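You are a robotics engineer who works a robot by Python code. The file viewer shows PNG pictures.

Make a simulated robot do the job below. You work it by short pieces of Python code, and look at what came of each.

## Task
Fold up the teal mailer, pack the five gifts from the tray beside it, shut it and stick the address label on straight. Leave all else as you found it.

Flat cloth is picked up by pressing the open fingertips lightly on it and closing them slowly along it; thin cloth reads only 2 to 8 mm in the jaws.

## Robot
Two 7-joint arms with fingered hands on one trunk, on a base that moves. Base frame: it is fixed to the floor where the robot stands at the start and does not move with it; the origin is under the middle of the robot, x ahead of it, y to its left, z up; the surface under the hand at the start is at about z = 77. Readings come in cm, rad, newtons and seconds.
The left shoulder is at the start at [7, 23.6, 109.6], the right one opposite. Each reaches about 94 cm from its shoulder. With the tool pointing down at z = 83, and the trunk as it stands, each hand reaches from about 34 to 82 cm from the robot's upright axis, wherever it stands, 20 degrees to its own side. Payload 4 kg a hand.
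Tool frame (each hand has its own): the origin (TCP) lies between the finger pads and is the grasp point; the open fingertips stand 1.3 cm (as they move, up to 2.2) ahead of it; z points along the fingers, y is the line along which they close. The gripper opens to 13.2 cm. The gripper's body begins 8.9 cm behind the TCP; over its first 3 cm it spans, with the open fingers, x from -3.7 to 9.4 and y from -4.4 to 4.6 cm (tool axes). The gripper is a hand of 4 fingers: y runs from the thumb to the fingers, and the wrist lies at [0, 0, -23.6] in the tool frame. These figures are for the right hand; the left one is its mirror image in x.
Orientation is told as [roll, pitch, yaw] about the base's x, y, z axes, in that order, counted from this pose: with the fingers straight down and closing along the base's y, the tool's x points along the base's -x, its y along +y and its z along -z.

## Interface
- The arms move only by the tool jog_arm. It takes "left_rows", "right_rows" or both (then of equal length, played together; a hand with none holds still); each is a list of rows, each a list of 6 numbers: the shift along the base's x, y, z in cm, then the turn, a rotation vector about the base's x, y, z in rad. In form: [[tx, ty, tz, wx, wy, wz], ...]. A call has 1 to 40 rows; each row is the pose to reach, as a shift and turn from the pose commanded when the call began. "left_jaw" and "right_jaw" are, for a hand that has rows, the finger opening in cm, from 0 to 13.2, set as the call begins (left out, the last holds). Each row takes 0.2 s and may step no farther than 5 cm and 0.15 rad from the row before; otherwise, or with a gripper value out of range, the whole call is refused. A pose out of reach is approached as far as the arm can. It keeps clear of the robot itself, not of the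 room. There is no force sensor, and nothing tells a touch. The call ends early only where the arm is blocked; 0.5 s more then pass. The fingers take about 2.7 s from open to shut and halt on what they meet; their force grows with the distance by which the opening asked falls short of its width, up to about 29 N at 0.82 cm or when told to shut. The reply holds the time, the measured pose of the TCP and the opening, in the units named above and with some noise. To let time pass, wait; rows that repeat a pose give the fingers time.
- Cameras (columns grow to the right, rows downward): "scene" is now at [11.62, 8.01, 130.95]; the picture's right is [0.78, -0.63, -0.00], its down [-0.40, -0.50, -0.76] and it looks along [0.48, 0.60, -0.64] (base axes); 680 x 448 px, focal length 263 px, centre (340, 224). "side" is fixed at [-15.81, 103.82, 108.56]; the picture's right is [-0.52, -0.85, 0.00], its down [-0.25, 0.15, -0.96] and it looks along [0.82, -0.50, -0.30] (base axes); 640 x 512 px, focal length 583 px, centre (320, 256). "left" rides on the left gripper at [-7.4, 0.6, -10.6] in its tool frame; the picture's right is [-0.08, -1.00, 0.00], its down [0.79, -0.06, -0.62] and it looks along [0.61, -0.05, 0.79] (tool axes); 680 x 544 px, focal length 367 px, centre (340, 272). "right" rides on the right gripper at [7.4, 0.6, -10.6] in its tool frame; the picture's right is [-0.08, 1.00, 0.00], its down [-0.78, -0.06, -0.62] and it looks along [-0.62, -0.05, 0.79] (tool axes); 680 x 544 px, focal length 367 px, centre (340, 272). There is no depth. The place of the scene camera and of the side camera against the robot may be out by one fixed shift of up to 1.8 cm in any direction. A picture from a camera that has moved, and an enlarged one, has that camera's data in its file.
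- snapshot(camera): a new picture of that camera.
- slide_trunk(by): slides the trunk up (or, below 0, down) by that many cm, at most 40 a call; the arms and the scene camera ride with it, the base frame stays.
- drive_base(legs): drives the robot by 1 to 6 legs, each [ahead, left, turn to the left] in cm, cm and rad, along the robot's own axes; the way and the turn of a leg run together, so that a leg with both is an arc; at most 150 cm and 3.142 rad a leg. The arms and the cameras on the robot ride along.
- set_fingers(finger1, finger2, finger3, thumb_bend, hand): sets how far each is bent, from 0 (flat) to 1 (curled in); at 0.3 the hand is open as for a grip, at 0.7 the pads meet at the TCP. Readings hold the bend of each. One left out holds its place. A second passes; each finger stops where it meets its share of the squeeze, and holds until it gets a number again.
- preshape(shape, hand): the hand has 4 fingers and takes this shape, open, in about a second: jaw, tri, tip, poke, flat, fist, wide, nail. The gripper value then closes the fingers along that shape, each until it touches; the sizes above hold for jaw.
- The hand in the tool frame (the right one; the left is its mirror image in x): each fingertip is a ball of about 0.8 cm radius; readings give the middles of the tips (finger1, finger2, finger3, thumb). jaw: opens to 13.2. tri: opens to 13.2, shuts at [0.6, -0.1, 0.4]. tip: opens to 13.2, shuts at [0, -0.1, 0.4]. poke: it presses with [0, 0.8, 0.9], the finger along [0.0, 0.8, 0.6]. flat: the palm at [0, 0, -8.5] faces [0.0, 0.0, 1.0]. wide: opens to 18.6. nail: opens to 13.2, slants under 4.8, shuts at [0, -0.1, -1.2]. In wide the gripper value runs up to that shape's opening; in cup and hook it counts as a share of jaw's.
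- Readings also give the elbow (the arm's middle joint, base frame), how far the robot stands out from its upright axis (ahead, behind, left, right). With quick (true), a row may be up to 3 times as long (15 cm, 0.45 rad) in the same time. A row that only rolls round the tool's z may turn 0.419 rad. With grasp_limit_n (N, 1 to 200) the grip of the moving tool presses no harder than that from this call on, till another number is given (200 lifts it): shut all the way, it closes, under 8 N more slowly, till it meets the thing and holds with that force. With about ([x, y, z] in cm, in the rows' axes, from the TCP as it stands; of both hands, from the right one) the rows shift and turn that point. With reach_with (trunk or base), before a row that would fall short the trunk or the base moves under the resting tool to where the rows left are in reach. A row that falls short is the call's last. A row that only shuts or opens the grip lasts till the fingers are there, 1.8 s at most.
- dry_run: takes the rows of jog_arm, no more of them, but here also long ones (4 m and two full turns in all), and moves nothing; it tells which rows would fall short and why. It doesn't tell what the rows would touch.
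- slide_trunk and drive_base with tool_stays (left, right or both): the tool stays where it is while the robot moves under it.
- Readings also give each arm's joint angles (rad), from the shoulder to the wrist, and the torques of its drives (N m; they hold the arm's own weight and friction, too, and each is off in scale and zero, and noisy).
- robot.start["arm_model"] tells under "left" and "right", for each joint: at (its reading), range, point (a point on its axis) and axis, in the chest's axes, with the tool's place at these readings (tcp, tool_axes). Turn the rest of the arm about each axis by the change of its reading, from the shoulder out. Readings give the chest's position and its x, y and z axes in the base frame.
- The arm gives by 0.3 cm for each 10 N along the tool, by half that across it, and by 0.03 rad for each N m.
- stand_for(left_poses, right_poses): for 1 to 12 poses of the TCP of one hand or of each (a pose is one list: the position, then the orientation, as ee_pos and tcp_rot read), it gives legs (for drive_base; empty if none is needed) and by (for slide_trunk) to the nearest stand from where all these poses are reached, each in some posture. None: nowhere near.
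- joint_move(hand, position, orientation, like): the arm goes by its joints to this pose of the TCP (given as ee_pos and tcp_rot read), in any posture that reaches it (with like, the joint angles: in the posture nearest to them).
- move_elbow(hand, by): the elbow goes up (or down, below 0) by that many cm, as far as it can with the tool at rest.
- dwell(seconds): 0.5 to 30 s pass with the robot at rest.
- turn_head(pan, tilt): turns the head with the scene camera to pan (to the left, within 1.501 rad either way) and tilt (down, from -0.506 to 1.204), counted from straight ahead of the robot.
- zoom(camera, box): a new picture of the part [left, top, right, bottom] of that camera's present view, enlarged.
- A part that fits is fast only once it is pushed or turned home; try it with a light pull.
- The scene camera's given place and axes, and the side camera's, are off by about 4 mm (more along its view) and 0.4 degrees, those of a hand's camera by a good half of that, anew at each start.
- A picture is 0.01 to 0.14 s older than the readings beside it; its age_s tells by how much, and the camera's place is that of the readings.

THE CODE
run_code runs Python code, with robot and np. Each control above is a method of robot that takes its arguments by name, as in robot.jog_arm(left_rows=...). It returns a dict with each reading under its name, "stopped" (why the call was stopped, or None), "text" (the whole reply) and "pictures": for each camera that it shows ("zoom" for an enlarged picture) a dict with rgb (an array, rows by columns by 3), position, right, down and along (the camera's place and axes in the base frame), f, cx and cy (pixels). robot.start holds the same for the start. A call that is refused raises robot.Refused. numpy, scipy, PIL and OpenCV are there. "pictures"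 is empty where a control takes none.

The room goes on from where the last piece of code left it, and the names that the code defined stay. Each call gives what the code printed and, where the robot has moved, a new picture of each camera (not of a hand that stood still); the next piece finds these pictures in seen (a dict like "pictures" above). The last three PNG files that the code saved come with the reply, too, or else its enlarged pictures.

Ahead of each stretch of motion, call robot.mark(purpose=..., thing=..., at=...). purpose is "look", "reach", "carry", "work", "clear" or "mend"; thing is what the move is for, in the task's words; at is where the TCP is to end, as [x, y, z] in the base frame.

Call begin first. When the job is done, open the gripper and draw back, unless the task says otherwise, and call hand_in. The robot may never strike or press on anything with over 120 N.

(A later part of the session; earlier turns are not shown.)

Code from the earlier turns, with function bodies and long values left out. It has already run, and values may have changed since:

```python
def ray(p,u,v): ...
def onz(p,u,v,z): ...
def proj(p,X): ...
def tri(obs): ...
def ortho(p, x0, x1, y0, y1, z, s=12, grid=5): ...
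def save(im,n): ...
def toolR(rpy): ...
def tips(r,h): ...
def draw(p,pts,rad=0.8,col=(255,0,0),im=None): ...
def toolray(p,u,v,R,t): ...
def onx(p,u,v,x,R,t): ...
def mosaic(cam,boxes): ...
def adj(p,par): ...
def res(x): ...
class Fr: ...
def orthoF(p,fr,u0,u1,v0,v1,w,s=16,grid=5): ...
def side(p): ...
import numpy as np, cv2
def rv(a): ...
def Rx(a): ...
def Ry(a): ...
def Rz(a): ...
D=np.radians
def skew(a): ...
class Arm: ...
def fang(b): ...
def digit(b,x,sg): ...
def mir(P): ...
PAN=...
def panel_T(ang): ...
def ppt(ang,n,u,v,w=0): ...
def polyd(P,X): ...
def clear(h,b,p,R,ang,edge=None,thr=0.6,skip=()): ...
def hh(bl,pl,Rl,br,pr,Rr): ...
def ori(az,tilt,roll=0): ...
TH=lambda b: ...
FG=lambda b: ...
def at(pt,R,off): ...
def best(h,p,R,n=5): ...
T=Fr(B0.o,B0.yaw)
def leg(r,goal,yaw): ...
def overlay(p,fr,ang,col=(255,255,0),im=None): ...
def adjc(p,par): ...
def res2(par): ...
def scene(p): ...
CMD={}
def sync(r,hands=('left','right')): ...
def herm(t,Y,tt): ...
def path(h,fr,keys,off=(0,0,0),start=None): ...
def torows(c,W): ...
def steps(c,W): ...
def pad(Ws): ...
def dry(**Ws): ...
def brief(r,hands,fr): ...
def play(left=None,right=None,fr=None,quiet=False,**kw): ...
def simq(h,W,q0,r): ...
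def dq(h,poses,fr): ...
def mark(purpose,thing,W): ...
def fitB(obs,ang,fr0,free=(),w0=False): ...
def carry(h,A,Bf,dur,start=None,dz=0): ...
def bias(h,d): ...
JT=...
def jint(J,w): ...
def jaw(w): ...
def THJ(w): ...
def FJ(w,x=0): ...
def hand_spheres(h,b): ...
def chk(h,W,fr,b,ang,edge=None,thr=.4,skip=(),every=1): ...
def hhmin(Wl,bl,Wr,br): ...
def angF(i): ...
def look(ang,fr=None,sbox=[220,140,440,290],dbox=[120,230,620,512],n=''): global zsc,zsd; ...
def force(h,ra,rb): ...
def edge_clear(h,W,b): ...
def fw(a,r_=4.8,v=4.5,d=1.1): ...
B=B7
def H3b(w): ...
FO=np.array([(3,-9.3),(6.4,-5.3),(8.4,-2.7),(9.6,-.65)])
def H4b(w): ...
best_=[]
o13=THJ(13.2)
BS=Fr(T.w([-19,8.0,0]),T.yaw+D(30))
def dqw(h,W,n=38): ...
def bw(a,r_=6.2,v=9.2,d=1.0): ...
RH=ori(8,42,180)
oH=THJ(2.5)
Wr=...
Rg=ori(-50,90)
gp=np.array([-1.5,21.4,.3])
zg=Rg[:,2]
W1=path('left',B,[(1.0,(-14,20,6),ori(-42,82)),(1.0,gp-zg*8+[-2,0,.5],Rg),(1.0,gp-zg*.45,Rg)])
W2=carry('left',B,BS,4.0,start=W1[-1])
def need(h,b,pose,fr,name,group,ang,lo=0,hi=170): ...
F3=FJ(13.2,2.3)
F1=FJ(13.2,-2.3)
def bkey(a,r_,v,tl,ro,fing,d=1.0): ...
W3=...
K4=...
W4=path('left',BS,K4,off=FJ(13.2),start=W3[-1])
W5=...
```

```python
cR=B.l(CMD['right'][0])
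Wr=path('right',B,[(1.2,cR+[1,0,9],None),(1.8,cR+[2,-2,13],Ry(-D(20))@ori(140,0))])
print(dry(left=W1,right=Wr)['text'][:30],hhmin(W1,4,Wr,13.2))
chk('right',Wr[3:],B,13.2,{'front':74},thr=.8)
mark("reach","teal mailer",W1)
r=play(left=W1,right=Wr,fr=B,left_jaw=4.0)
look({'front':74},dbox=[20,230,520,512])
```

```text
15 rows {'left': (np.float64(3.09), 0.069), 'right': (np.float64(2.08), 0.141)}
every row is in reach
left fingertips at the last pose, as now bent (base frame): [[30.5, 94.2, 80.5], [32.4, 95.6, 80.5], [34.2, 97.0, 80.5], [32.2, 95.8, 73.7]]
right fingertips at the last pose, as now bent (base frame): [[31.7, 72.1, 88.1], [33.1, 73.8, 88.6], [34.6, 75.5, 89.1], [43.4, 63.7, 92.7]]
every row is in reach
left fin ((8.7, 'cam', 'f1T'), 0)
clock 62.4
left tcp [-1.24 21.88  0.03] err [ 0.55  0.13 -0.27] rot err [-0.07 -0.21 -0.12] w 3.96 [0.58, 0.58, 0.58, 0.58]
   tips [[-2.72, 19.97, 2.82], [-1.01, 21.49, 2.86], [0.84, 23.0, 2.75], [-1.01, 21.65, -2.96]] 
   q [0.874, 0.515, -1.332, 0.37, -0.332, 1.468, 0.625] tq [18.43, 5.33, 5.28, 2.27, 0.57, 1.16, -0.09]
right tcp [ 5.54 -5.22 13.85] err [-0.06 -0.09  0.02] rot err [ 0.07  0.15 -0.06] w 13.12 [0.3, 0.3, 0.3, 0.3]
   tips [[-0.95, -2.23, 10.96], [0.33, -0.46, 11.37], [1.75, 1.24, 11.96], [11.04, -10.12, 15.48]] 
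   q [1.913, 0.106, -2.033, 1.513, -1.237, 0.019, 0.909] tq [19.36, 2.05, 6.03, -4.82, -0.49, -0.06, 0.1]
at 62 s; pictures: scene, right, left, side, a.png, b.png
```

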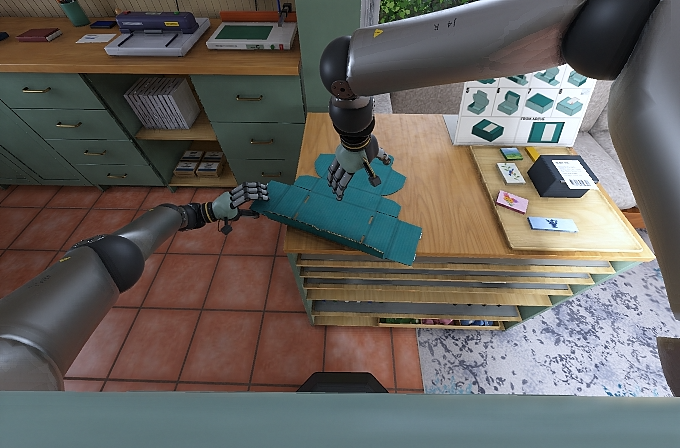

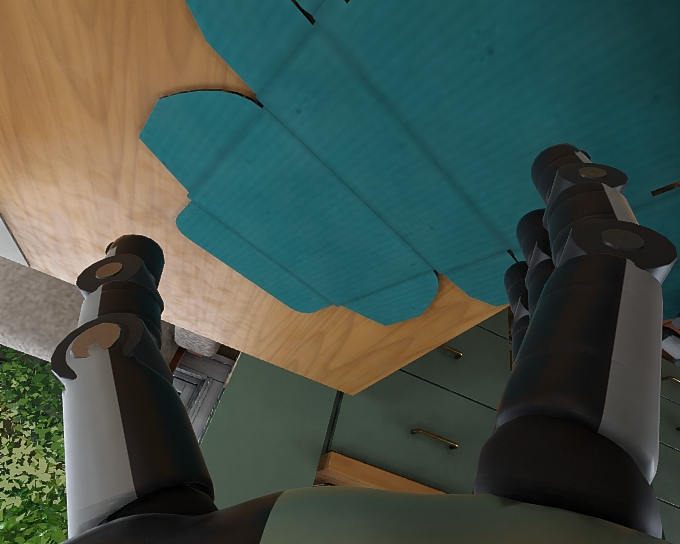

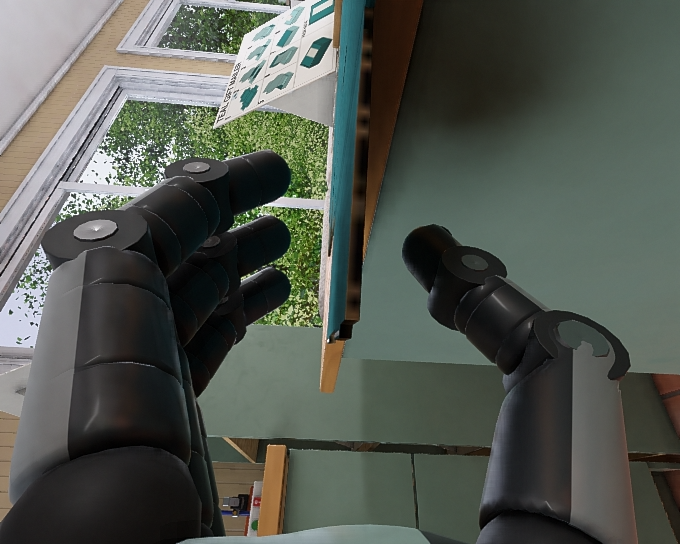

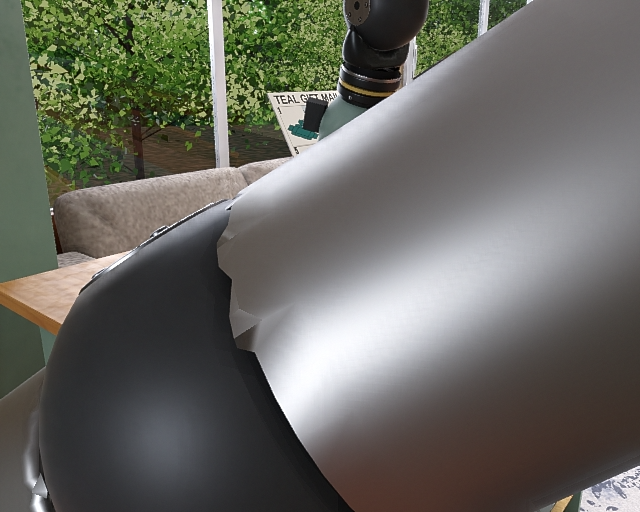

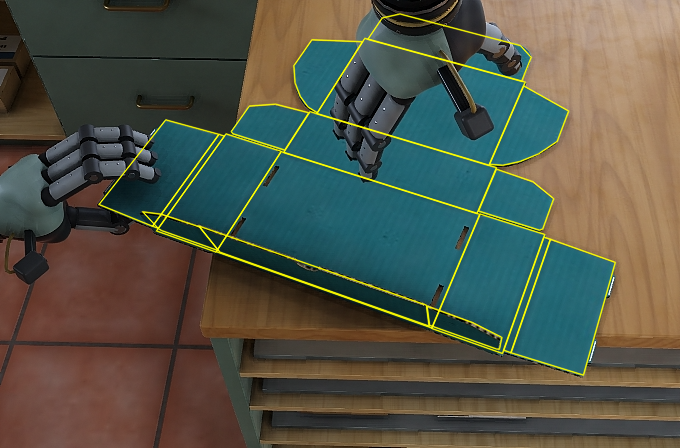

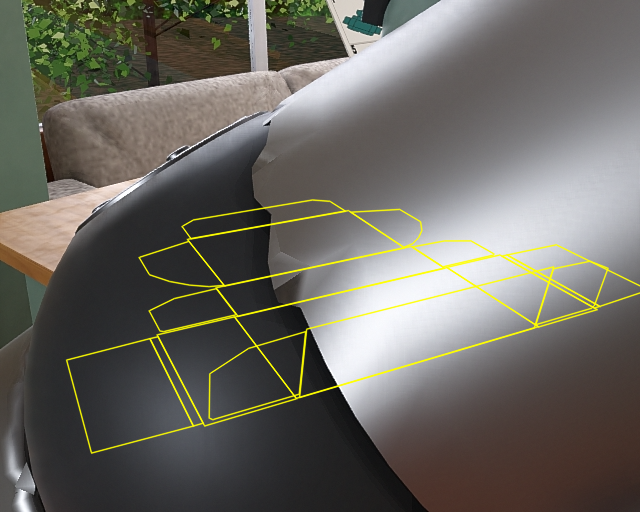

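```python
def bkey(a,r_,v,tl,ro,fing,d=1.0):
    R=ori(-90,tl,ro); return at(bw(a,r_,v,d),R,fing)+R@FJ(13.2),R
W0=[(CMD['left'][0]+[0,0,.15],CMD['left'][1])]*2
W2=carry('left',B,BS,4.2,start=W0[-1])
W3=path('left',BS,[(1.0,gp-zg*7+Rg@FJ(13.2),Rg),(1.6,(8,30,0),ori(-75,84,45)),(1.6,*bkey(0,6.1,14,84,74,F3,2.6))],off=FJ(13.2),start=W2[-1])
K4=[(.8,*bkey(0,6.0,9.3,84,74,F3,2.4)),(.5,*bkey(0,6.0,9.3,84,74,F3)),(.6,*bkey(20,5.9,9.2,82,78,F3)),(.6,*bkey(40,5.9,9,78,82,F3)),(.6,*bkey(60,6.3,8,68,86,F3)),(.6,*bkey(80,7.4,6,56,90,F3)),(.6,*bkey(100,5.2,5.5,46,90,F1)),(.6,*bkey(120,5.7,3.5,38,90,F1)),(.7,*bkey(140,5.7,2.5,32,90,F1))]
W4=path('left',BS,K4,off=FJ(13.2),start=W3[-1])
W5=path('left',BS,[(1,(14,16,12),ori(-90,35,90)),(1,(0,24,10),ori(180,0)),(1,(0,15,4),None),(1,(0,8,4),None)],start=W4[-1])
res_=dqw('left',W0+W2+W3+W4+W5); print(res_)
RH=ori(8,42,180);oH=THJ(2.5)
Wr=path('right',BS,[(4.2,(-2.5,0,14),RH)],off=oH); print(dqw('right',Wr),steps(CMD['right'],Wr),hhmin(W2,0,Wr,H4b(2.5)))
for i,(p,R) in enumerate(Wr):
    s=(i+1)/len(W2);s=s*s*(3-2*s);f=Fr(B.o+(BS.o-B.o)*s,B.yaw+(BS.yaw-B.yaw)*s)
    c=clear('right',H4b(2.5),f.l(p),f.R.T@R,{'front':74},(-99,-99),thr=1.5)
    if c: print(i,c)
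print(edge_clear('right',Wr,H4b(2.5)))
```

```text
('every row is in reach', 3)
('every row is in reach', 1) (np.float64(0.78), 0.122) ((19.1, 'f3T', 'f1T'), 0)
9 {'front': ('f1T', 1.33)}
10 {'front': ('f1T', 1.31)}
11 {'front': ('f1T', 1.47)}
(6.08, 'f1T', 20)
at 62 s; pictures: scene, side
```

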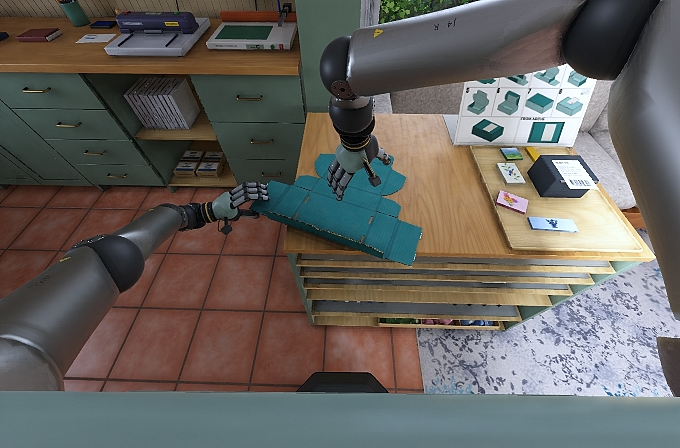

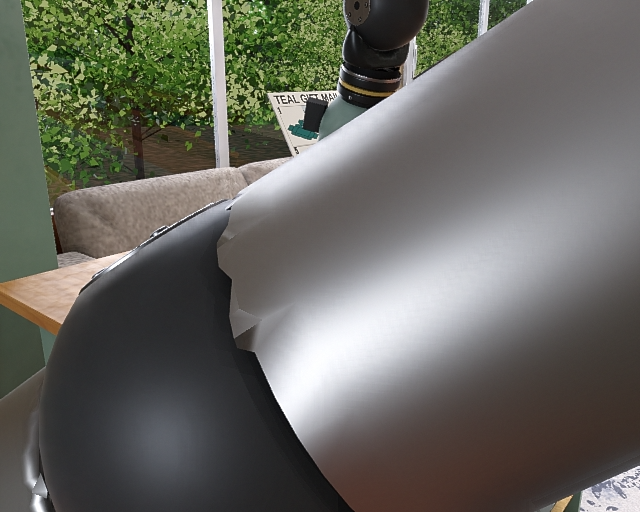

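```python
mark("carry","teal mailer",W2)
r=play(left=W0,left_jaw=0.0,quiet=True)
r=robot.set_fingers(hand='right',finger1=.16,finger2=.16,finger3=.16,thumb_bend=.62); print(r['left_width'],r['right_bend'],r['right_fingertips'])
W2=carry('left',B,BS,4.2)
Wr=path('right',BS,[(4.2,(-2.5,0,15.5),RH)],off=oH)
if r['left_width']<.6:
    r=play(left=W2,right=Wr,fr=BS); print(r['right_fingertips'])
    look({'front':74},fr=BS,sbox=[210,130,440,300],dbox=[20,230,620,512])
```

```text
0.05 [0.16, 0.16, 0.16, 0.34] [[2.24, 8.8, -0.11], [0.0, 8.84, -0.11], [-2.24, 8.75, -0.13], [-0.06, -4.08, 0.82]]
clock 70.0
left tcp [-1.77 21.66  0.4 ] err [ 0.02 -0.08 -0.05] rot err [-0.03  0.2  -0.32] w 0.0 [0.71, 0.71, 0.71, 0.69]
   tips [[-3.23, 19.81, 0.96], [-1.46, 21.31, 0.89], [0.34, 22.71, 0.89], [-1.58, 21.43, -0.61]] 
   q [-0.599, 0.632, -0.356, 1.944, 0.307, 0.339, 0.382] tq [0.09, 5.12, 4.48, 7.72, 0.81, 1.38, -0.01]
right tcp [-4.44 -0.18 14.5 ] err [-0.11  0.08  0.18] rot err [ 0.15  0.2  -0.08] w 9.84 [0.16, 0.16, 0.16, 0.62]
   tips [[-10.7, -3.29, 8.71], [-11.04, -1.08, 8.69], [-11.3, 1.15, 8.77], [-2.53, 0.05, 15.72]] 
   q [1.998, 0.449, -2.203, 2.21, -0.574, -0.541, -0.665] tq [15.91, -0.64, 6.03, -3.36, 0.41, -0.24, 0.06]
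[[2.24, 8.8, -0.11], [0.0, 8.84, -0.11], [-2.24, 8.75, -0.13], [0.03, -2.25, 0.38]]
at 70 s; pictures: scene, right, left, side, a.png, b.png
```

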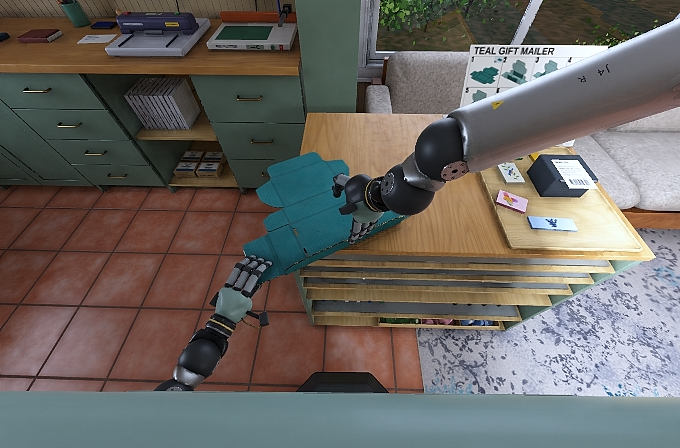

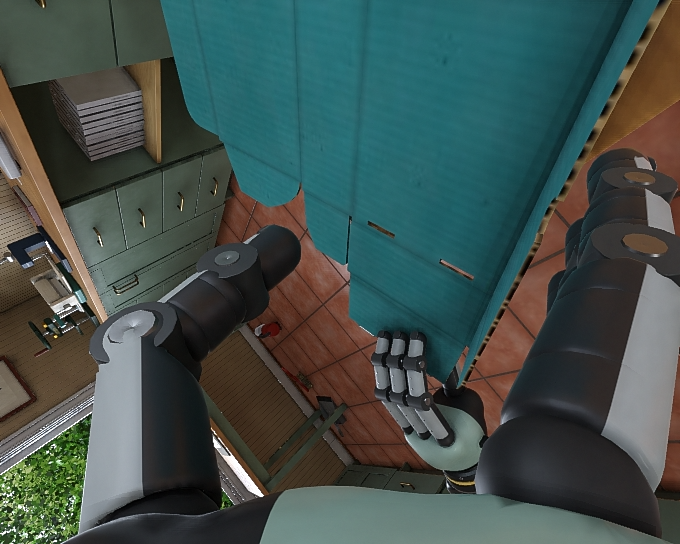

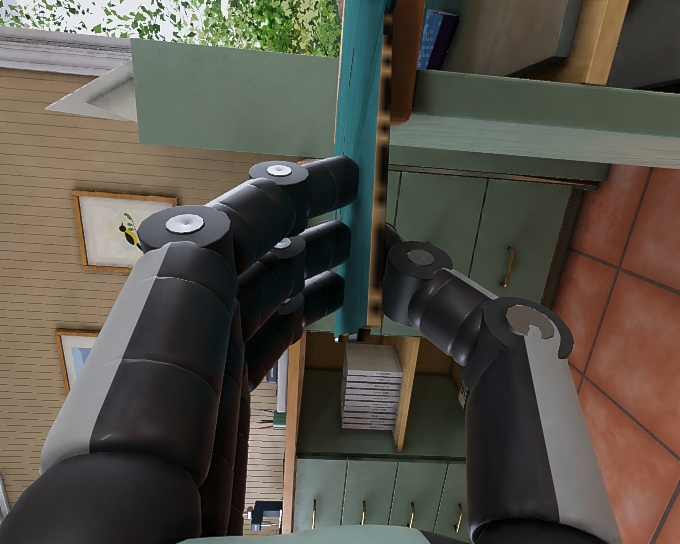

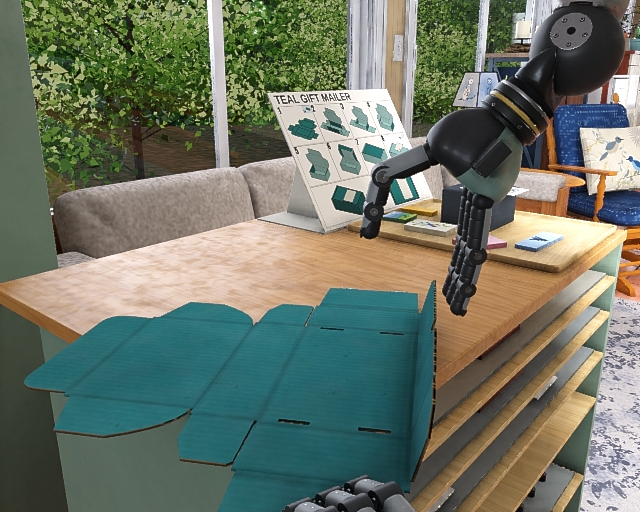

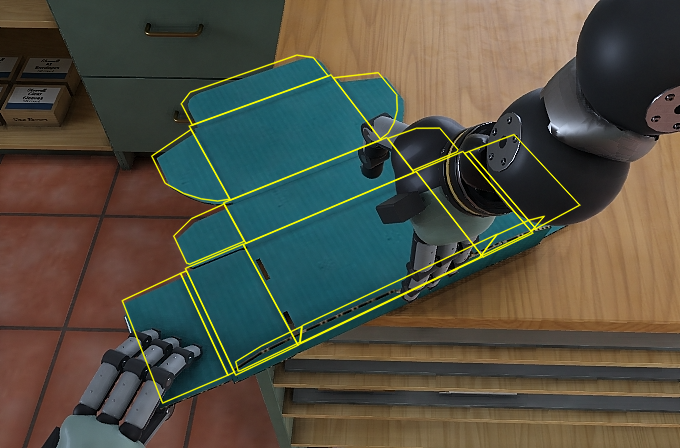

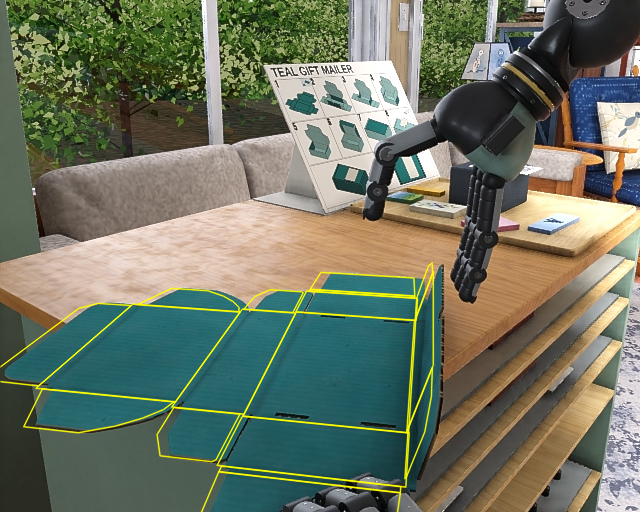

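```python
sd=side(seen['side']); rc=seen['right']
B8,A8=fitB([(sd,293,422,'base',(3.62,10.15,.15)),(sd,374,430,'base',(-3.62,10.15,.15)),(sd,335,329,'base',(3.62,-10.15,.15)),(sd,391,333,'base',(-3.62,-10.15,.15)),(rc,381,229,'base',(3.62,10.15,.15)),(rc,457,268,'base',(-3.62,10.15,.15)),(sd,331,288,'iR',(6.3,-24.25,.15)),(sd,418,294,'iR',(-6.3,-24.25,.15)),(zsc,263,269,'base',(3.62,10.15,.15)),(sd,433,281,'eFR',(-11.6,-16.95,0))],{'front':74},BS,free=('front',))
Rr=toolR(r['right_tcp_rot']); pr=np.array(r['right_ee_pos'])
for n,(u,v),xx in [('th_pip',(127,327),1.2),('th_dip',(226,259),1.2),('f_pip',(645,244),3.4),('f_dip',(641,178),3.4)]: print(n,onx(rc,u,v,xx,Rr,pr))
FO=np.array([(3,-9.3),(6.5,-5.2),(8.1,-2.45),(8.8,-.11)]); TH4=np.array([(-3.1,-9.3),(-5.5,-4.5),(-3.5,-1.7),(-2.25,.38)])
H4=[FO]*3+[TH4]; oH=np.array([0,-2.25,.38])
for az in(0,8):
  for tl in(42,46,50):
    for u in(-3.5,-4):
        R=ori(az,tl,180);p=at((u,0,1.05),R,oH)
        c=clear('right',H4,p,R,{'front':74,'back':140},(-99,-99),thr=3,skip=('base',))
        S,N=hand_spheres('right',H4);X=T.l(B8.w(S[:,:3]@R.T+p));m=(X[:,2]<S[:,3])&np.array([n[0]=='f' for n in N])
        print(az,tl,u,{k:c[k] for k in('front','lid','tuck') if k in c},(-26.9-X[m,0]-S[m,3]).min().round(2))
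for (u,v) in[(600,312),(680,316),(400,305)]: print(T.l(onz(zsc,u,v,77)))
print(T.l(onz(rc,598,155,77)),T.l(onz(rc,679,97,77)))
```

```text
fit [-19.84   7.6    0.  ] 28.64 {'front': 75.6} res [0.04 0.14 0.32 0.16 0.25 0.15 0.03 0.1  0.08 0.25]
th_pip [ 1.2  -5.08 -4.36]
th_dip [ 1.2  -3.28 -1.74]
f_pip [ 3.4   5.6  -5.25]
f_dip [ 3.4   7.08 -2.76]
0 42 -3.5 {'front': ('thp', 0.91), 'lid': ('thm', 0.8), 'tuck': ('palm', 1.67)} 1.61
0 42 -4 {'front': ('thp', 0.69), 'lid': ('thm', 1.12), 'tuck': ('palm', 1.99)} 2.05
0 46 -3.5 {'front': ('thp', 0.45), 'lid': ('thm', 1.11), 'tuck': ('palm', 2.58)} 1.16
0 46 -4 {'front': ('thp', 0.26), 'lid': ('thm', 1.43), 'tuck': ('palm', 2.9)} 1.6
0 50 -3.5 {'front': ('thp', -0.03), 'lid': ('thm', 1.45)} 0.68
0 50 -4 {'front': ('thp', -0.1), 'lid': ('thm', 1.77)} 1.12
8 42 -3.5 {'front': ('thp', 0.91), 'lid': ('thm', 0.79), 'tuck': ('palm', 1.44)} 0.7
8 42 -4 {'front': ('thp', 0.71), 'lid': ('thm', 1.11), 'tuck': ('palm', 1.76)} 1.14
8 46 -3.5 {'front': ('thp', 0.48), 'lid': ('thm', 1.11), 'tuck': ('palm', 2.34)} 0.29
8 46 -4 {'front': ('thp', 0.27), 'lid': ('thm', 1.43), 'tuck': ('palm', 2.66)} 0.73
8 50 -3.5 {'front': ('thp', -0.02), 'lid': ('thm', 1.44)} -0.16
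8 50 -4 {'front': ('thp', -0.1), 'lid': ('thm', 1.76)} 0.28
[-25.97 -16.21   0.  ]
[-26.29 -24.17   0.  ]
[-25.5    3.96   0.  ]
[-26.7    3.19   0.  ] [-26.58  -0.42   0.  ]
at 70 s; pictures: none, as the robot has not moved
```

```python
B=B8; RH=ori(2,42,180); rRfree=r
Wr=path('right',B,[(1.5,(-3.6,0,3.2),RH),(1.0,(-3.7,0,-.1),RH)],off=oH)
chk('right',Wr,B,H4,{'front':75},(-99,-99),thr=.7,skip=('base',)) if False else None
print([ (i,c) for i,w in enumerate(Wr) for c in [clear('right',H4,B.l(w[0]),B.R.T@w[1],{'front':75},(99,99),thr=.7,skip=('base',))] if c])
def edge_clear2(h,W,b,pre):
    m=(99,)
    for i,(p,R) in enumerate(W):
        S,N=hand_spheres(h,b);X=T.l(S[:,:3]@R.T+p);k=np.array([not n.startswith(pre) for n in N])
        q=np.c_[-26.9-X[:,0],X[:,1]-20.9,X[:,2]];dd=np.where(k,np.linalg.norm(np.maximum(q,0),axis=1)+np.minimum(q.max(1),0)-S[:,3],99)
        m=min(m,(round(float(dd.min()),2),N[dd.argmin()],i))
    return m
print(edge_clear2('right',Wr,H4,'th'))
c0=B.l(CMD['left'][0]); Rc=B.R.T@CMD['left'][1]
W3=[CMD['left']]*2+path('left',B,[(1.0,c0-Rc[:,2]*7+Rc@FJ(13.2),None),(1.6,(6,30,0),ori(-75,84,45)),(1.6,*bkey(0,6.1,14,84,74,F3,2.6))],off=FJ(13.2))
W4=path('left',B,K4,off=FJ(13.2),start=W3[-1])
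print(dqw('left',W3+W4),dqw('right',Wr),edge_clear('left',W3+W4,13.2))
chk('left',W3,B,lambda i:min(13.2,1+i),{'front':75},(99,99),thr=.8)
for i,w in enumerate(W4):
    nd=need('left',13.2,w,B,'back',('back','lid','eBL','dL','tuck'),{})
    print(i,nd,clear('left',13.2,B.l(w[0]),B.R.T@w[1],{'front':74,'back':nd[0] if nd else 0},(99,99),thr=1,skip=('back','lid','eBL','dL','tuck')))
```

```text
[(1, {'front': ('f1T', 0.5)}), (10, {'front': ('thp', 0.12)}), (11, {'front': ('thp', -0.25)}), (12, {'front': ('thp', -0.3)})]
(0.79, 'f1T', 4)
('every row is in reach', 2) ('every row is in reach', 1) (-0.14, 'f1T', 37)
left 0 {'iL': ('thT', 0.16)}
left 1 {'iL': ('thT', 0.66)}
0 None {}
1 None {}
2 None {}
3 None {}
4 None {}
5 (np.float64(2.0), 'eBL', 'f3d', [13.2, 11.7]) {}
6 (np.float64(8.0), 'eBL', 'f3d', [13.1, 11.7]) {}
7 (np.float64(14.0), 'eBL', 'f3d', [13.1, 11.7]) {}
8 (np.float64(21.0), 'eBL', 'f3d', [13.1, 11.6]) {}
9 (np.float64(27.0), 'eBL', 'f3d', [13.2, 11.6]) {}
10 (np.float64(34.0), 'eBL', 'f3d', [13.2, 11.5]) {}
11 (np.float64(41.0), 'eBL', 'f3d', [13.2, 11.4]) {}
12 (np.float64(47.0), 'eBL', 'f3d', [13.4, 11.2]) {}
13 (np.float64(54.0), 'dL', 'f3d', [13.6, 10.9]) {}
14 (np.float64(61.0), 'dL', 'f3d', [13.9, 10.5]) {}
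15 (np.float64(67.0), 'lid', 'f3d', [14.3, 9.9]) {}
16 (np.float64(73.0), 'lid', 'f3d', [14.9, 9.2]) {}
17 (np.float64(79.0), 'lid', 'f3d', [15.4, 8.4]) {}
18 (np.float64(84.0), 'lid', 'f3d', [16.0, 7.5]) {}
19 (np.float64(89.0), 'lid', 'f3d', [16.6, 6.1]) {}
20 (np.float64(96.0), 'back', 'f1T', [12.0, 6.0]) {}
21 (np.float64(104.0), 'back', 'f1T', [12.2, 5.1]) {}
22 (np.float64(111.0), 'back', 'f1T', [12.3, 4.4]) {}
23 (np.float64(117.0), 'back', 'f1T', [12.5, 3.8]) {}
24 (np.float64(123.0), 'back', 'f1T', [12.7, 3.3]) {}
25 (np.float64(130.0), 'back', 'f1T', [12.7, 2.9]) {}
26 (np.float64(137.0), 'back', 'f1T', [12.6, 2.6]) {}
27 (np.float64(140.0), 'back', 'f1T', [12.6, 2.5]) {}
at 70 s; pictures: scene, side
```

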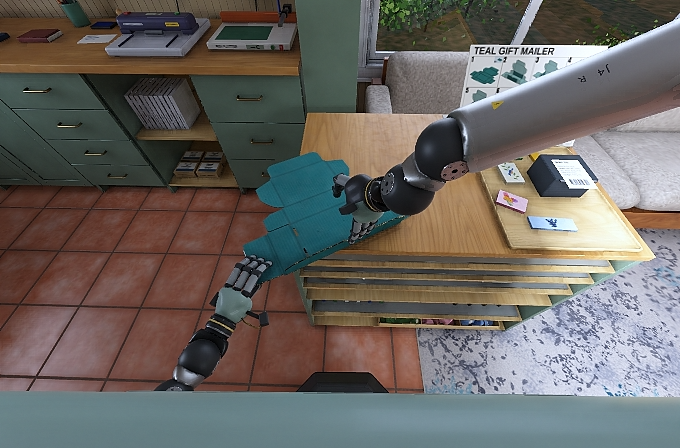

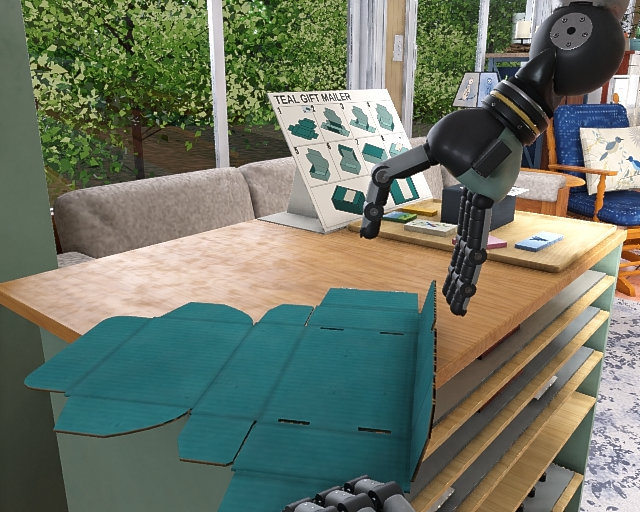

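```python
K4=[(.8,*bkey(0,6.0,9.4,84,74,F3,2.4)),(.5,*bkey(0,6.0,9.4,84,75,F3)),(.6,*bkey(20,6.3,9.4,78,84,F3)),(.6,*bkey(40,6.9,9.4,70,90,F3)),(.6,*bkey(60,7.6,8.2,62,90,F3)),(.6,*bkey(80,7.9,6,54,90,F3)),(.6,*bkey(100,5.4,5.5,46,90,F1)),(.6,*bkey(120,5.7,3.5,38,90,F1)),(.7,*bkey(140,5.7,2.5,32,90,F1))]
W4=path('left',B,K4,off=FJ(13.2),start=W3[-1])
print(dqw('left',W3+W4),edge_clear('left',W3+W4,13.2))
print([need('left',13.2,w,B,'back',('back','lid','eBL','dL','tuck'),{}) for w in W4[5:21:2]])
Wr=path('right',B,[(.7,(-4.0,0,12),RH),(.9,(-3.9,0,3.4),RH),(1.0,(-3.6,0,0),RH)],off=oH)
print(edge_clear2('right',Wr,H4,'th'))
mark("reach","teal mailer",Wr)
r=play(right=Wr,fr=B); print(force('right',r,rRfree),r['right_fingertips'])
look({'front':75},sbox=[210,130,440,300],dbox=[220,230,620,512])
```

```text
('every row is in reach', 2) (0.13, 'f1T', 26)
[(np.float64(1.0), 'eBL', 'f3d', [13.2, 11.8]), (np.float64(15.0), 'eBL', 'f3d', [13.3, 11.8]), (np.float64(28.0), 'eBL', 'f3d', [13.7, 11.7]), (np.float64(43.0), 'dL', 'f3d', [14.3, 11.7]), (np.float64(55.0), 'dL', 'f3d', [15.1, 11.2]), (np.float64(67.0), 'lid', 'f3d', [15.7, 10.0]), (np.float64(79.0), 'lid', 'f3d', [16.1, 8.4]), (np.float64(89.0), 'lid', 'f3d', [16.9, 6.0])]
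(1.48, 'f1T', 12)
clock 73.1
right tcp [-5.61  0.08 -0.16] err [-0.09  0.15  1.06] rot err [ 0.15 -1.02 -0.11] w 9.66 [0.16, 0.16, 0.16, 0.61]
   tips [[-12.04, -2.36, -6.09], [-12.15, -0.12, -6.11], [-12.17, 2.12, -6.03], [-4.01, 0.16, 1.2]] 
   q [1.496, 0.463, -2.194, 2.056, -0.351, -0.908, -0.981] tq [7.93, -1.43, -0.33, 0.9, -1.38, 1.97, -0.04]
[-11.16   2.24  -7.44] [[2.24, 8.8, -0.11], [0.0, 8.84, -0.11], [-2.24, 8.75, -0.13], [-0.03, -2.1, 0.1]]
at 73 s; pictures: scene, right, side, a.png, b.png
```

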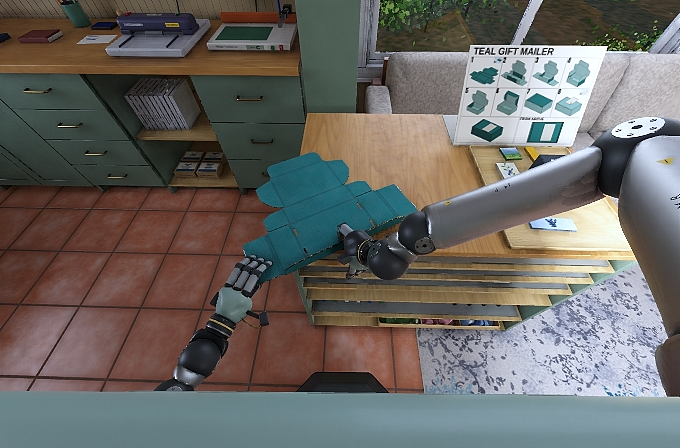

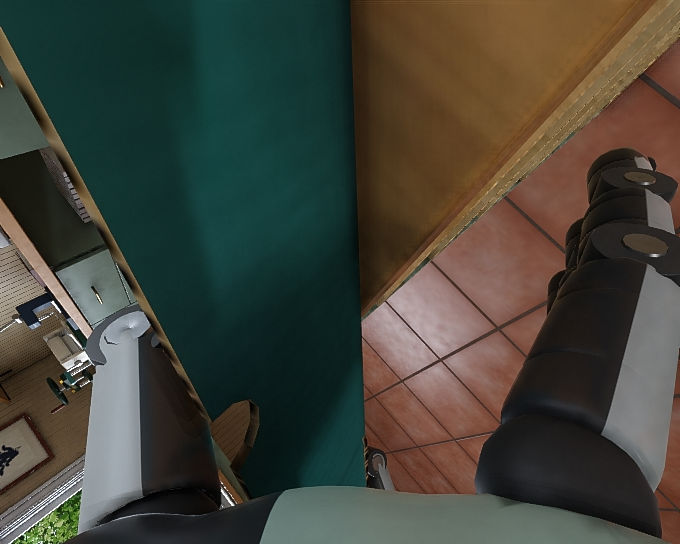

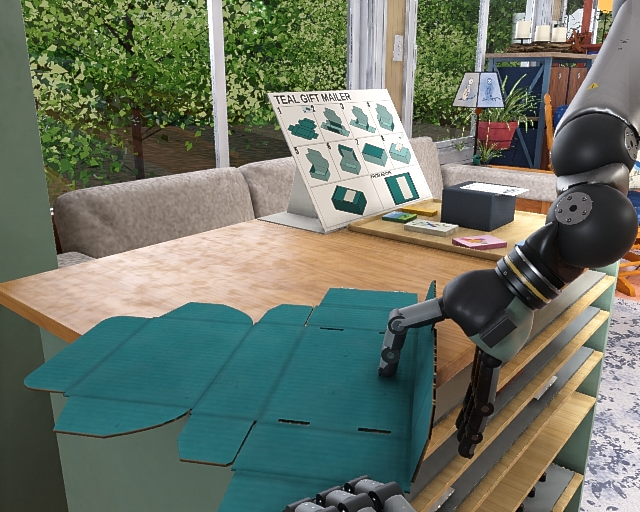

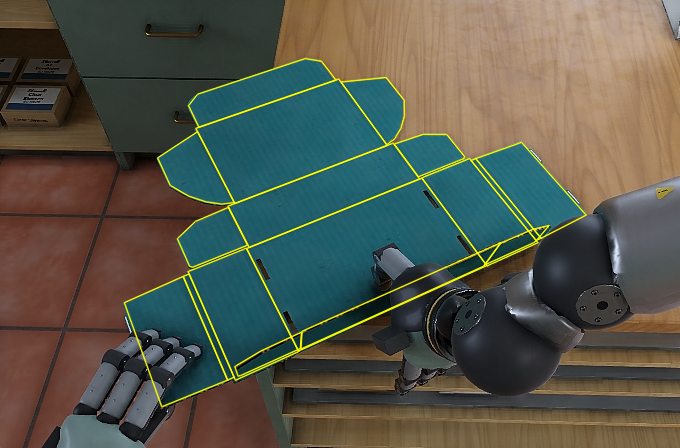

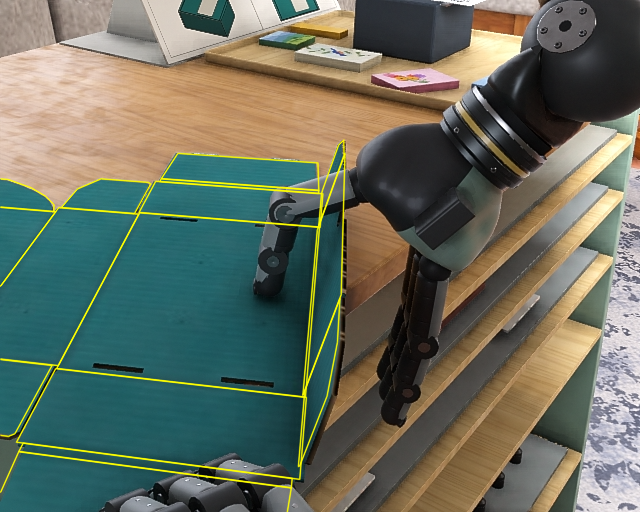

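```python
W3=[CMD['left']]*2+path('left',B,[(1.0,c0-Rc[:,2]*7+Rc@FJ(13.2),None),(1.6,(6,30,0),ori(-75,84,45)),(1.6,*bkey(0,6.2,13,80,84,F3,2.8))],off=FJ(13.2))
K4=[(.7,*bkey(0,6.2,9.6,80,85,F3,2.4)),(.5,*bkey(0,6.2,9.6,78,87,F3)),(.6,*bkey(20,6.4,9.6,74,90,F3)),(.6,*bkey(40,7.0,9.5,68,90,F3)),(.6,*bkey(60,7.7,8.2,62,90,F3)),(.6,*bkey(80,7.9,6,54,90,F3)),(.6,*bkey(100,5.4,5.5,46,90,F1)),(.6,*bkey(120,5.7,3.5,38,90,F1)),(.7,*bkey(140,5.7,2.5,32,90,F1))]
W4=path('left',B,K4,off=FJ(13.2),start=W3[-1])
res_=dqw('left',W3+W4);print(res_,[edge_clear('left',[w],13.2)[0] for w in W4[:16]])
Wr=path('right',B,[(.4,B.l(CMD['right'][0])+[0,0,-.25],None)])
if 'every' in res_[0]:
    mark("reach","teal mailer",W3)
    r=play(left=W3,right=Wr,fr=B,left_jaw=13.2)
    look({'front':75},sbox=[210,130,440,300],dbox=[20,230,620,512])
```

```text
('every row is in reach', 2) [3.0, 1.78, 0.77, 0.6, 0.6, 0.6, 0.64, 0.81, 1.23, 1.24, 1.42, 1.84, 1.76, 1.66, 1.83, 2.17]
Traceback (most recent call last):
  File "code54", line 9, in <module>
    r=play(left=W3,right=Wr,fr=B,left_jaw=13.2)
AssertionError: ('left', np.float64(3.57), 0.154)
at 73 s; pictures: scene, side
```

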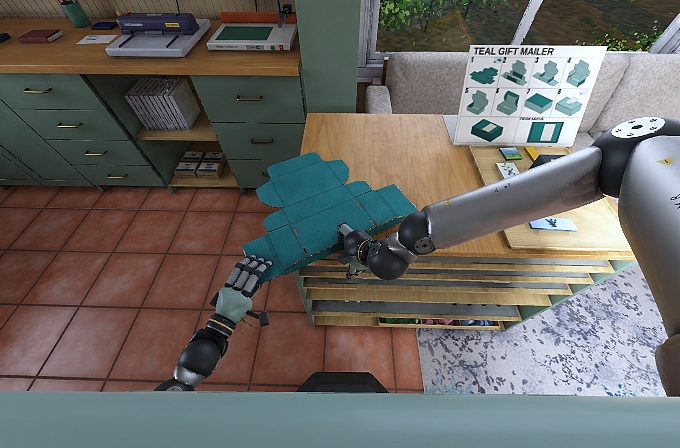

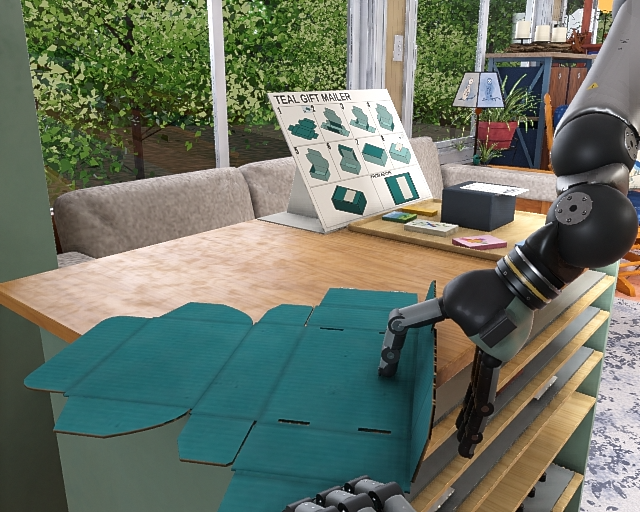

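```python
W3=[CMD['left']]*2+path('left',B,[(1.0,c0-Rc[:,2]*7+Rc@FJ(13.2),None),(2.0,(7,28,-1.5),ori(-78,84,55)),(1.6,*bkey(0,6.2,13,80,84,F3,2.8))],off=FJ(13.2))
print(steps(CMD['left'],W3)); chk('left',W3,B,lambda i:min(13.2,1+i),{'front':75},(99,99),thr=.8)
ok=all(not clear('left',13.2,B.l(w[0]),B.R.T@w[1],{'front':75},(99,99),thr=.4) for w in W3[7:])
if ok and 'every' in dqw('left',W3)[0]:
    mark("reach","teal mailer",W3)
    r=play(left=W3,right=Wr,fr=B,left_jaw=13.2)
    look({'front':75},sbox=[210,130,440,300],dbox=[20,230,620,512])
```

```text
(np.float64(3.04), 0.148)
left 0 {'iL': ('thT', 0.16)}
left 1 {'iL': ('thT', 0.66)}
clock 78.5
left tcp [20.09 14.12 -5.55] err [-0.15  0.09  0.03] rot err [ 0.11 -0.01 -0.19] w 13.19 [0.3, 0.3, 0.3, 0.27]
   tips [[12.43, 13.91, -7.16], [12.7, 13.48, -4.88], [13.01, 13.14, -2.52], [27.61, 13.86, -6.38]] 
   q [0.763, 0.639, -1.314, 0.656, -0.098, 1.082, -0.653] tq [16.91, 6.53, 7.14, 2.75, 1.07, 0.92, 0.02]
right tcp [-5.8   0.12 -0.19] err [-0.27  0.18  1.28] rot err [ 0.28 -1.48 -0.23] w 9.64 [0.16, 0.16, 0.16, 0.63]
   tips [[-12.18, -2.3, -6.18], [-12.28, -0.06, -6.19], [-12.3, 2.18, -6.11], [-4.04, 0.1, 1.06]] 
   q [1.496, 0.466, -2.203, 2.065, -0.325, -0.92, -0.998] tq [6.91, -0.62, -1.58, -1.29, -1.64, 2.11, 0.01]
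at 79 s; pictures: scene, left, side, a.png, b.png
```

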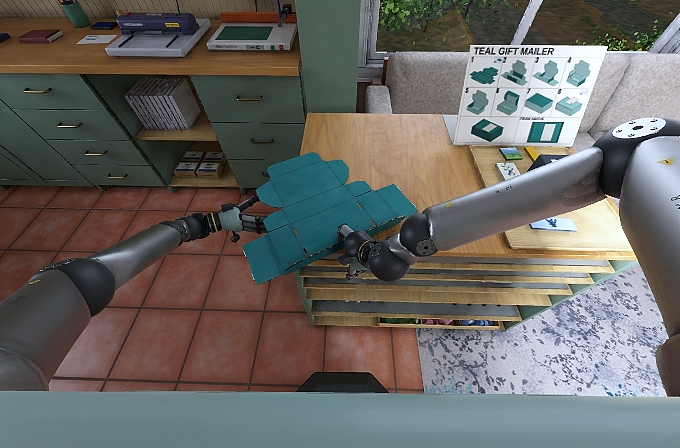

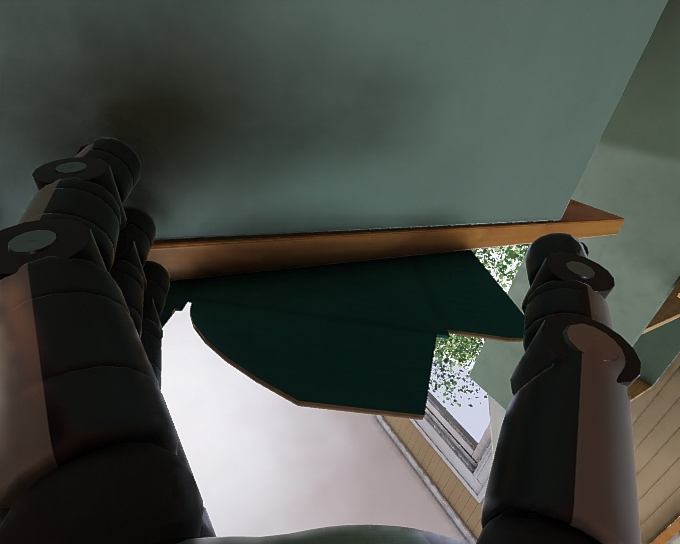

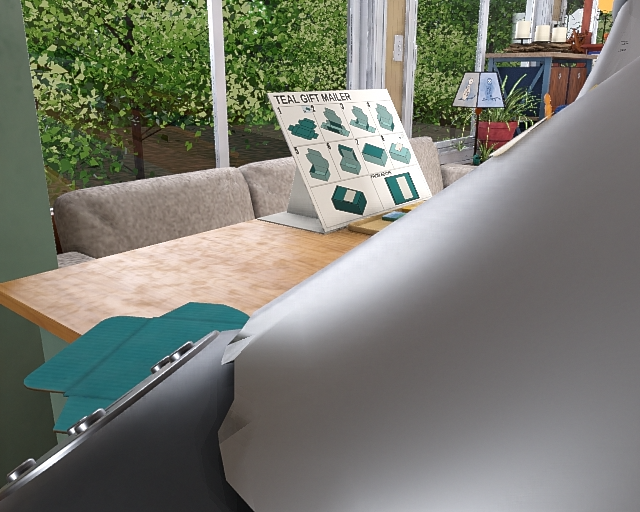

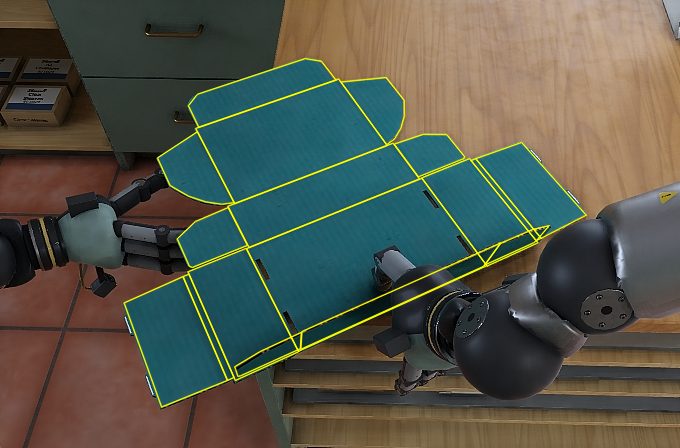

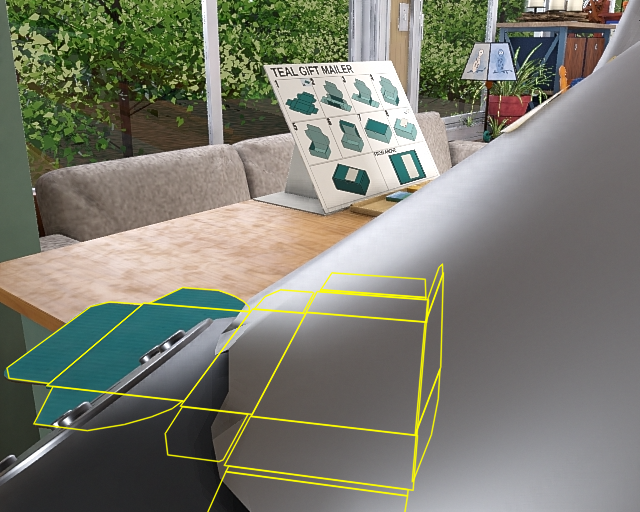

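```python
lc=seen['left']; print(T.l(onz(lc,470,252,77)),T.l(onz(lc,180,281,77)),T.l(onz(lc,620,234,77)))
W4a=path('left',B,K4[:6],off=FJ(13.2))
res_=dqw('left',W4a); print(res_)
if 'every' in res_[0] and T.l(onz(lc,180,281,77))[1]<21.3:
    mark("work","teal mailer",W4a)
    r=play(left=W4a,fr=B); brief(r,['right'],B)
    look({'front':75,'back':80},sbox=[210,100,440,300],dbox=[20,150,620,512])
```

```text
[ 9.89 21.44  0.  ] [-12.84  21.28   0.  ] [38.95 20.91  0.  ]
('every row is in reach', 1)
clock 82.6
left tcp [16.61  8.06  6.24] err [-0.07  0.31  0.05] rot err [-0.14 -0.03 -0.07] w 13.13 [0.3, 0.3, 0.31, 0.27]
   tips [[9.16, 9.03, 4.04], [9.18, 7.64, 5.93], [9.39, 6.28, 7.76], [24.17, 7.74, 6.03]] 
   q [1.164, 0.929, -1.491, 1.471, -0.504, 0.316, -0.541] tq [18.22, 1.85, 11.23, 4.19, 1.36, 1.55, 0.05]
right tcp [-5.73  0.11 -0.21] err [-0.2   0.18  1.26] rot err [ 0.28 -1.48 -0.17] w 9.71 [0.16, 0.16, 0.16, 0.63]
   tips [[-12.11, -2.31, -6.2], [-12.21, -0.07, -6.21], [-12.23, 2.17, -6.13], [-3.96, 0.1, 1.04]] 
   q [1.494, 0.464, -2.204, 2.061, -0.321, -0.92, -1.0] tq [7.21, -0.89, -1.36, -0.48, -1.67, 2.09, 0.01]
at 83 s; pictures: scene, left, side, a.png, b.png
```

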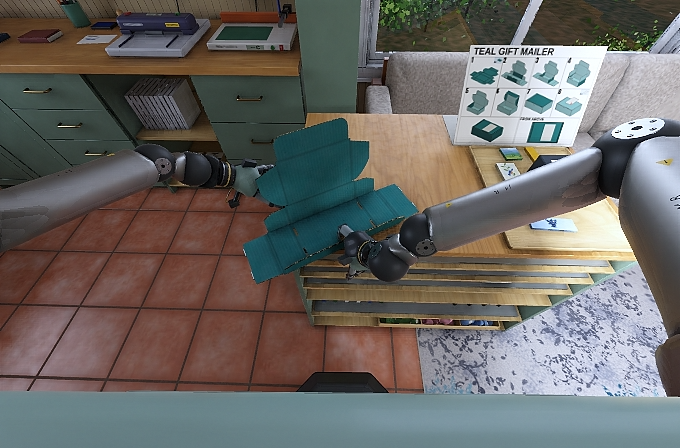

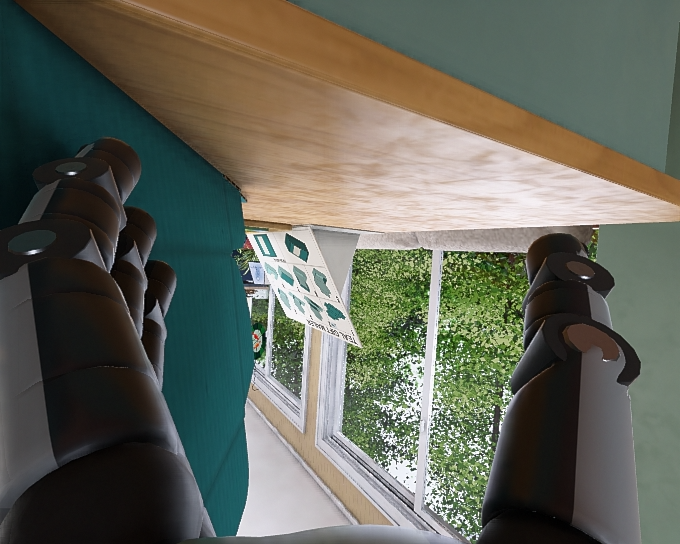

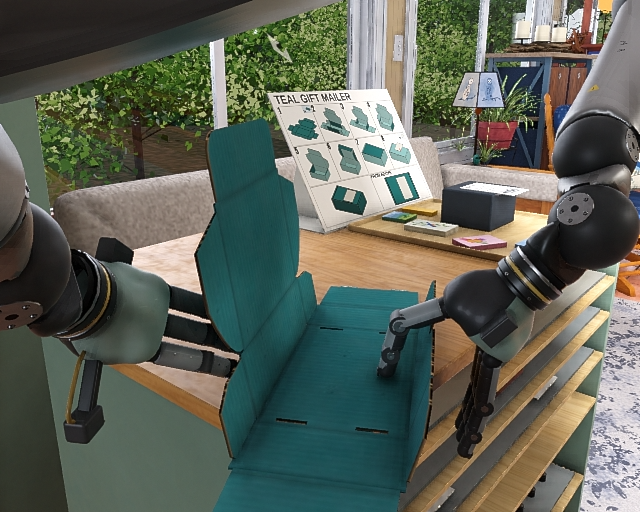

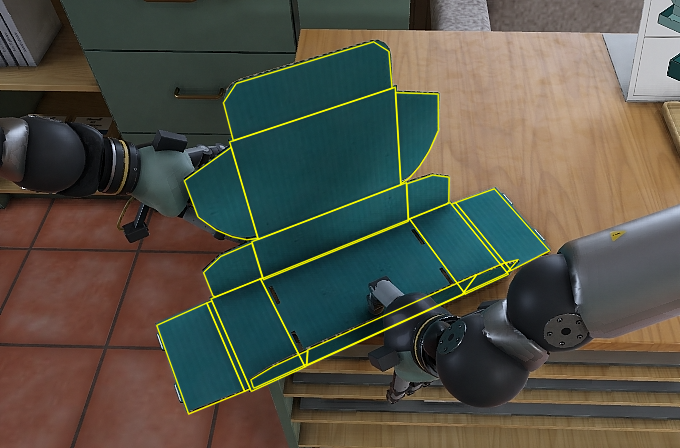

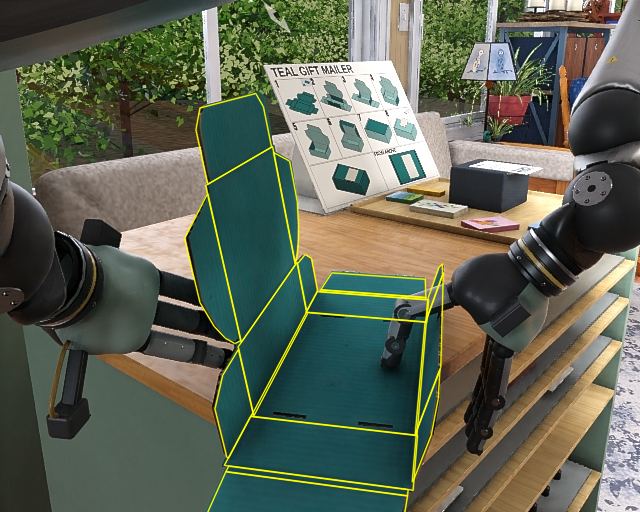

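```python
K4b=[(.7,*bkey(100,5.4,5.5,46,90,F1)),(.6,*bkey(120,5.7,3.5,38,90,F1)),(.5,*bkey(134,5.7,2.8,33,90,F1)),(.5,*bkey(144,5.7,2.5,30,90,F1))]
W4b=path('left',B,K4b,off=FJ(13.2))
res_=dqw('left',W4b); print(res_,hhmin(W4b,13.2,[CMD['right']],H4))
if 'every' in res_[0]:
    mark("work","teal mailer",W4b)
    r=play(left=W4b,fr=B); brief(r,['right'],B)
    look({'front':75,'back':142},sbox=[210,100,440,300],dbox=[120,150,620,512])
```

```text
('every row is in reach', 1) ((5.4, 'thm', 'f2T'), 10)
clock 85.3
left tcp [10.68  0.82  6.47] err [0.38 0.07 0.58] rot err [ 0.21  0.5  -0.52] w 13.16 [0.3, 0.3, 0.3, 0.27]
   tips [[3.43, 2.63, 4.94], [3.24, 0.63, 6.07], [3.24, -1.4, 7.21], [18.23, 0.56, 6.08]] 
   q [1.393, 0.616, -1.56, 1.473, -0.963, 0.012, -0.279] tq [15.93, -3.77, 7.98, 4.27, 0.57, 1.84, 0.11]
right tcp [-5.74  0.11 -0.21] err [-0.21  0.18  1.26] rot err [ 0.28 -1.48 -0.17] w 9.71 [0.16, 0.16, 0.16, 0.63]
   tips [[-12.13, -2.31, -6.2], [-12.23, -0.07, -6.21], [-12.25, 2.17, -6.13], [-3.98, 0.1, 1.04]] 
   q [1.494, 0.464, -2.204, 2.061, -0.321, -0.92, -1.0] tq [6.71, -0.79, -1.36, -0.44, -1.49, 2.22, -0.03]
at 85 s; pictures: scene, left, side, a.png, b.png
```

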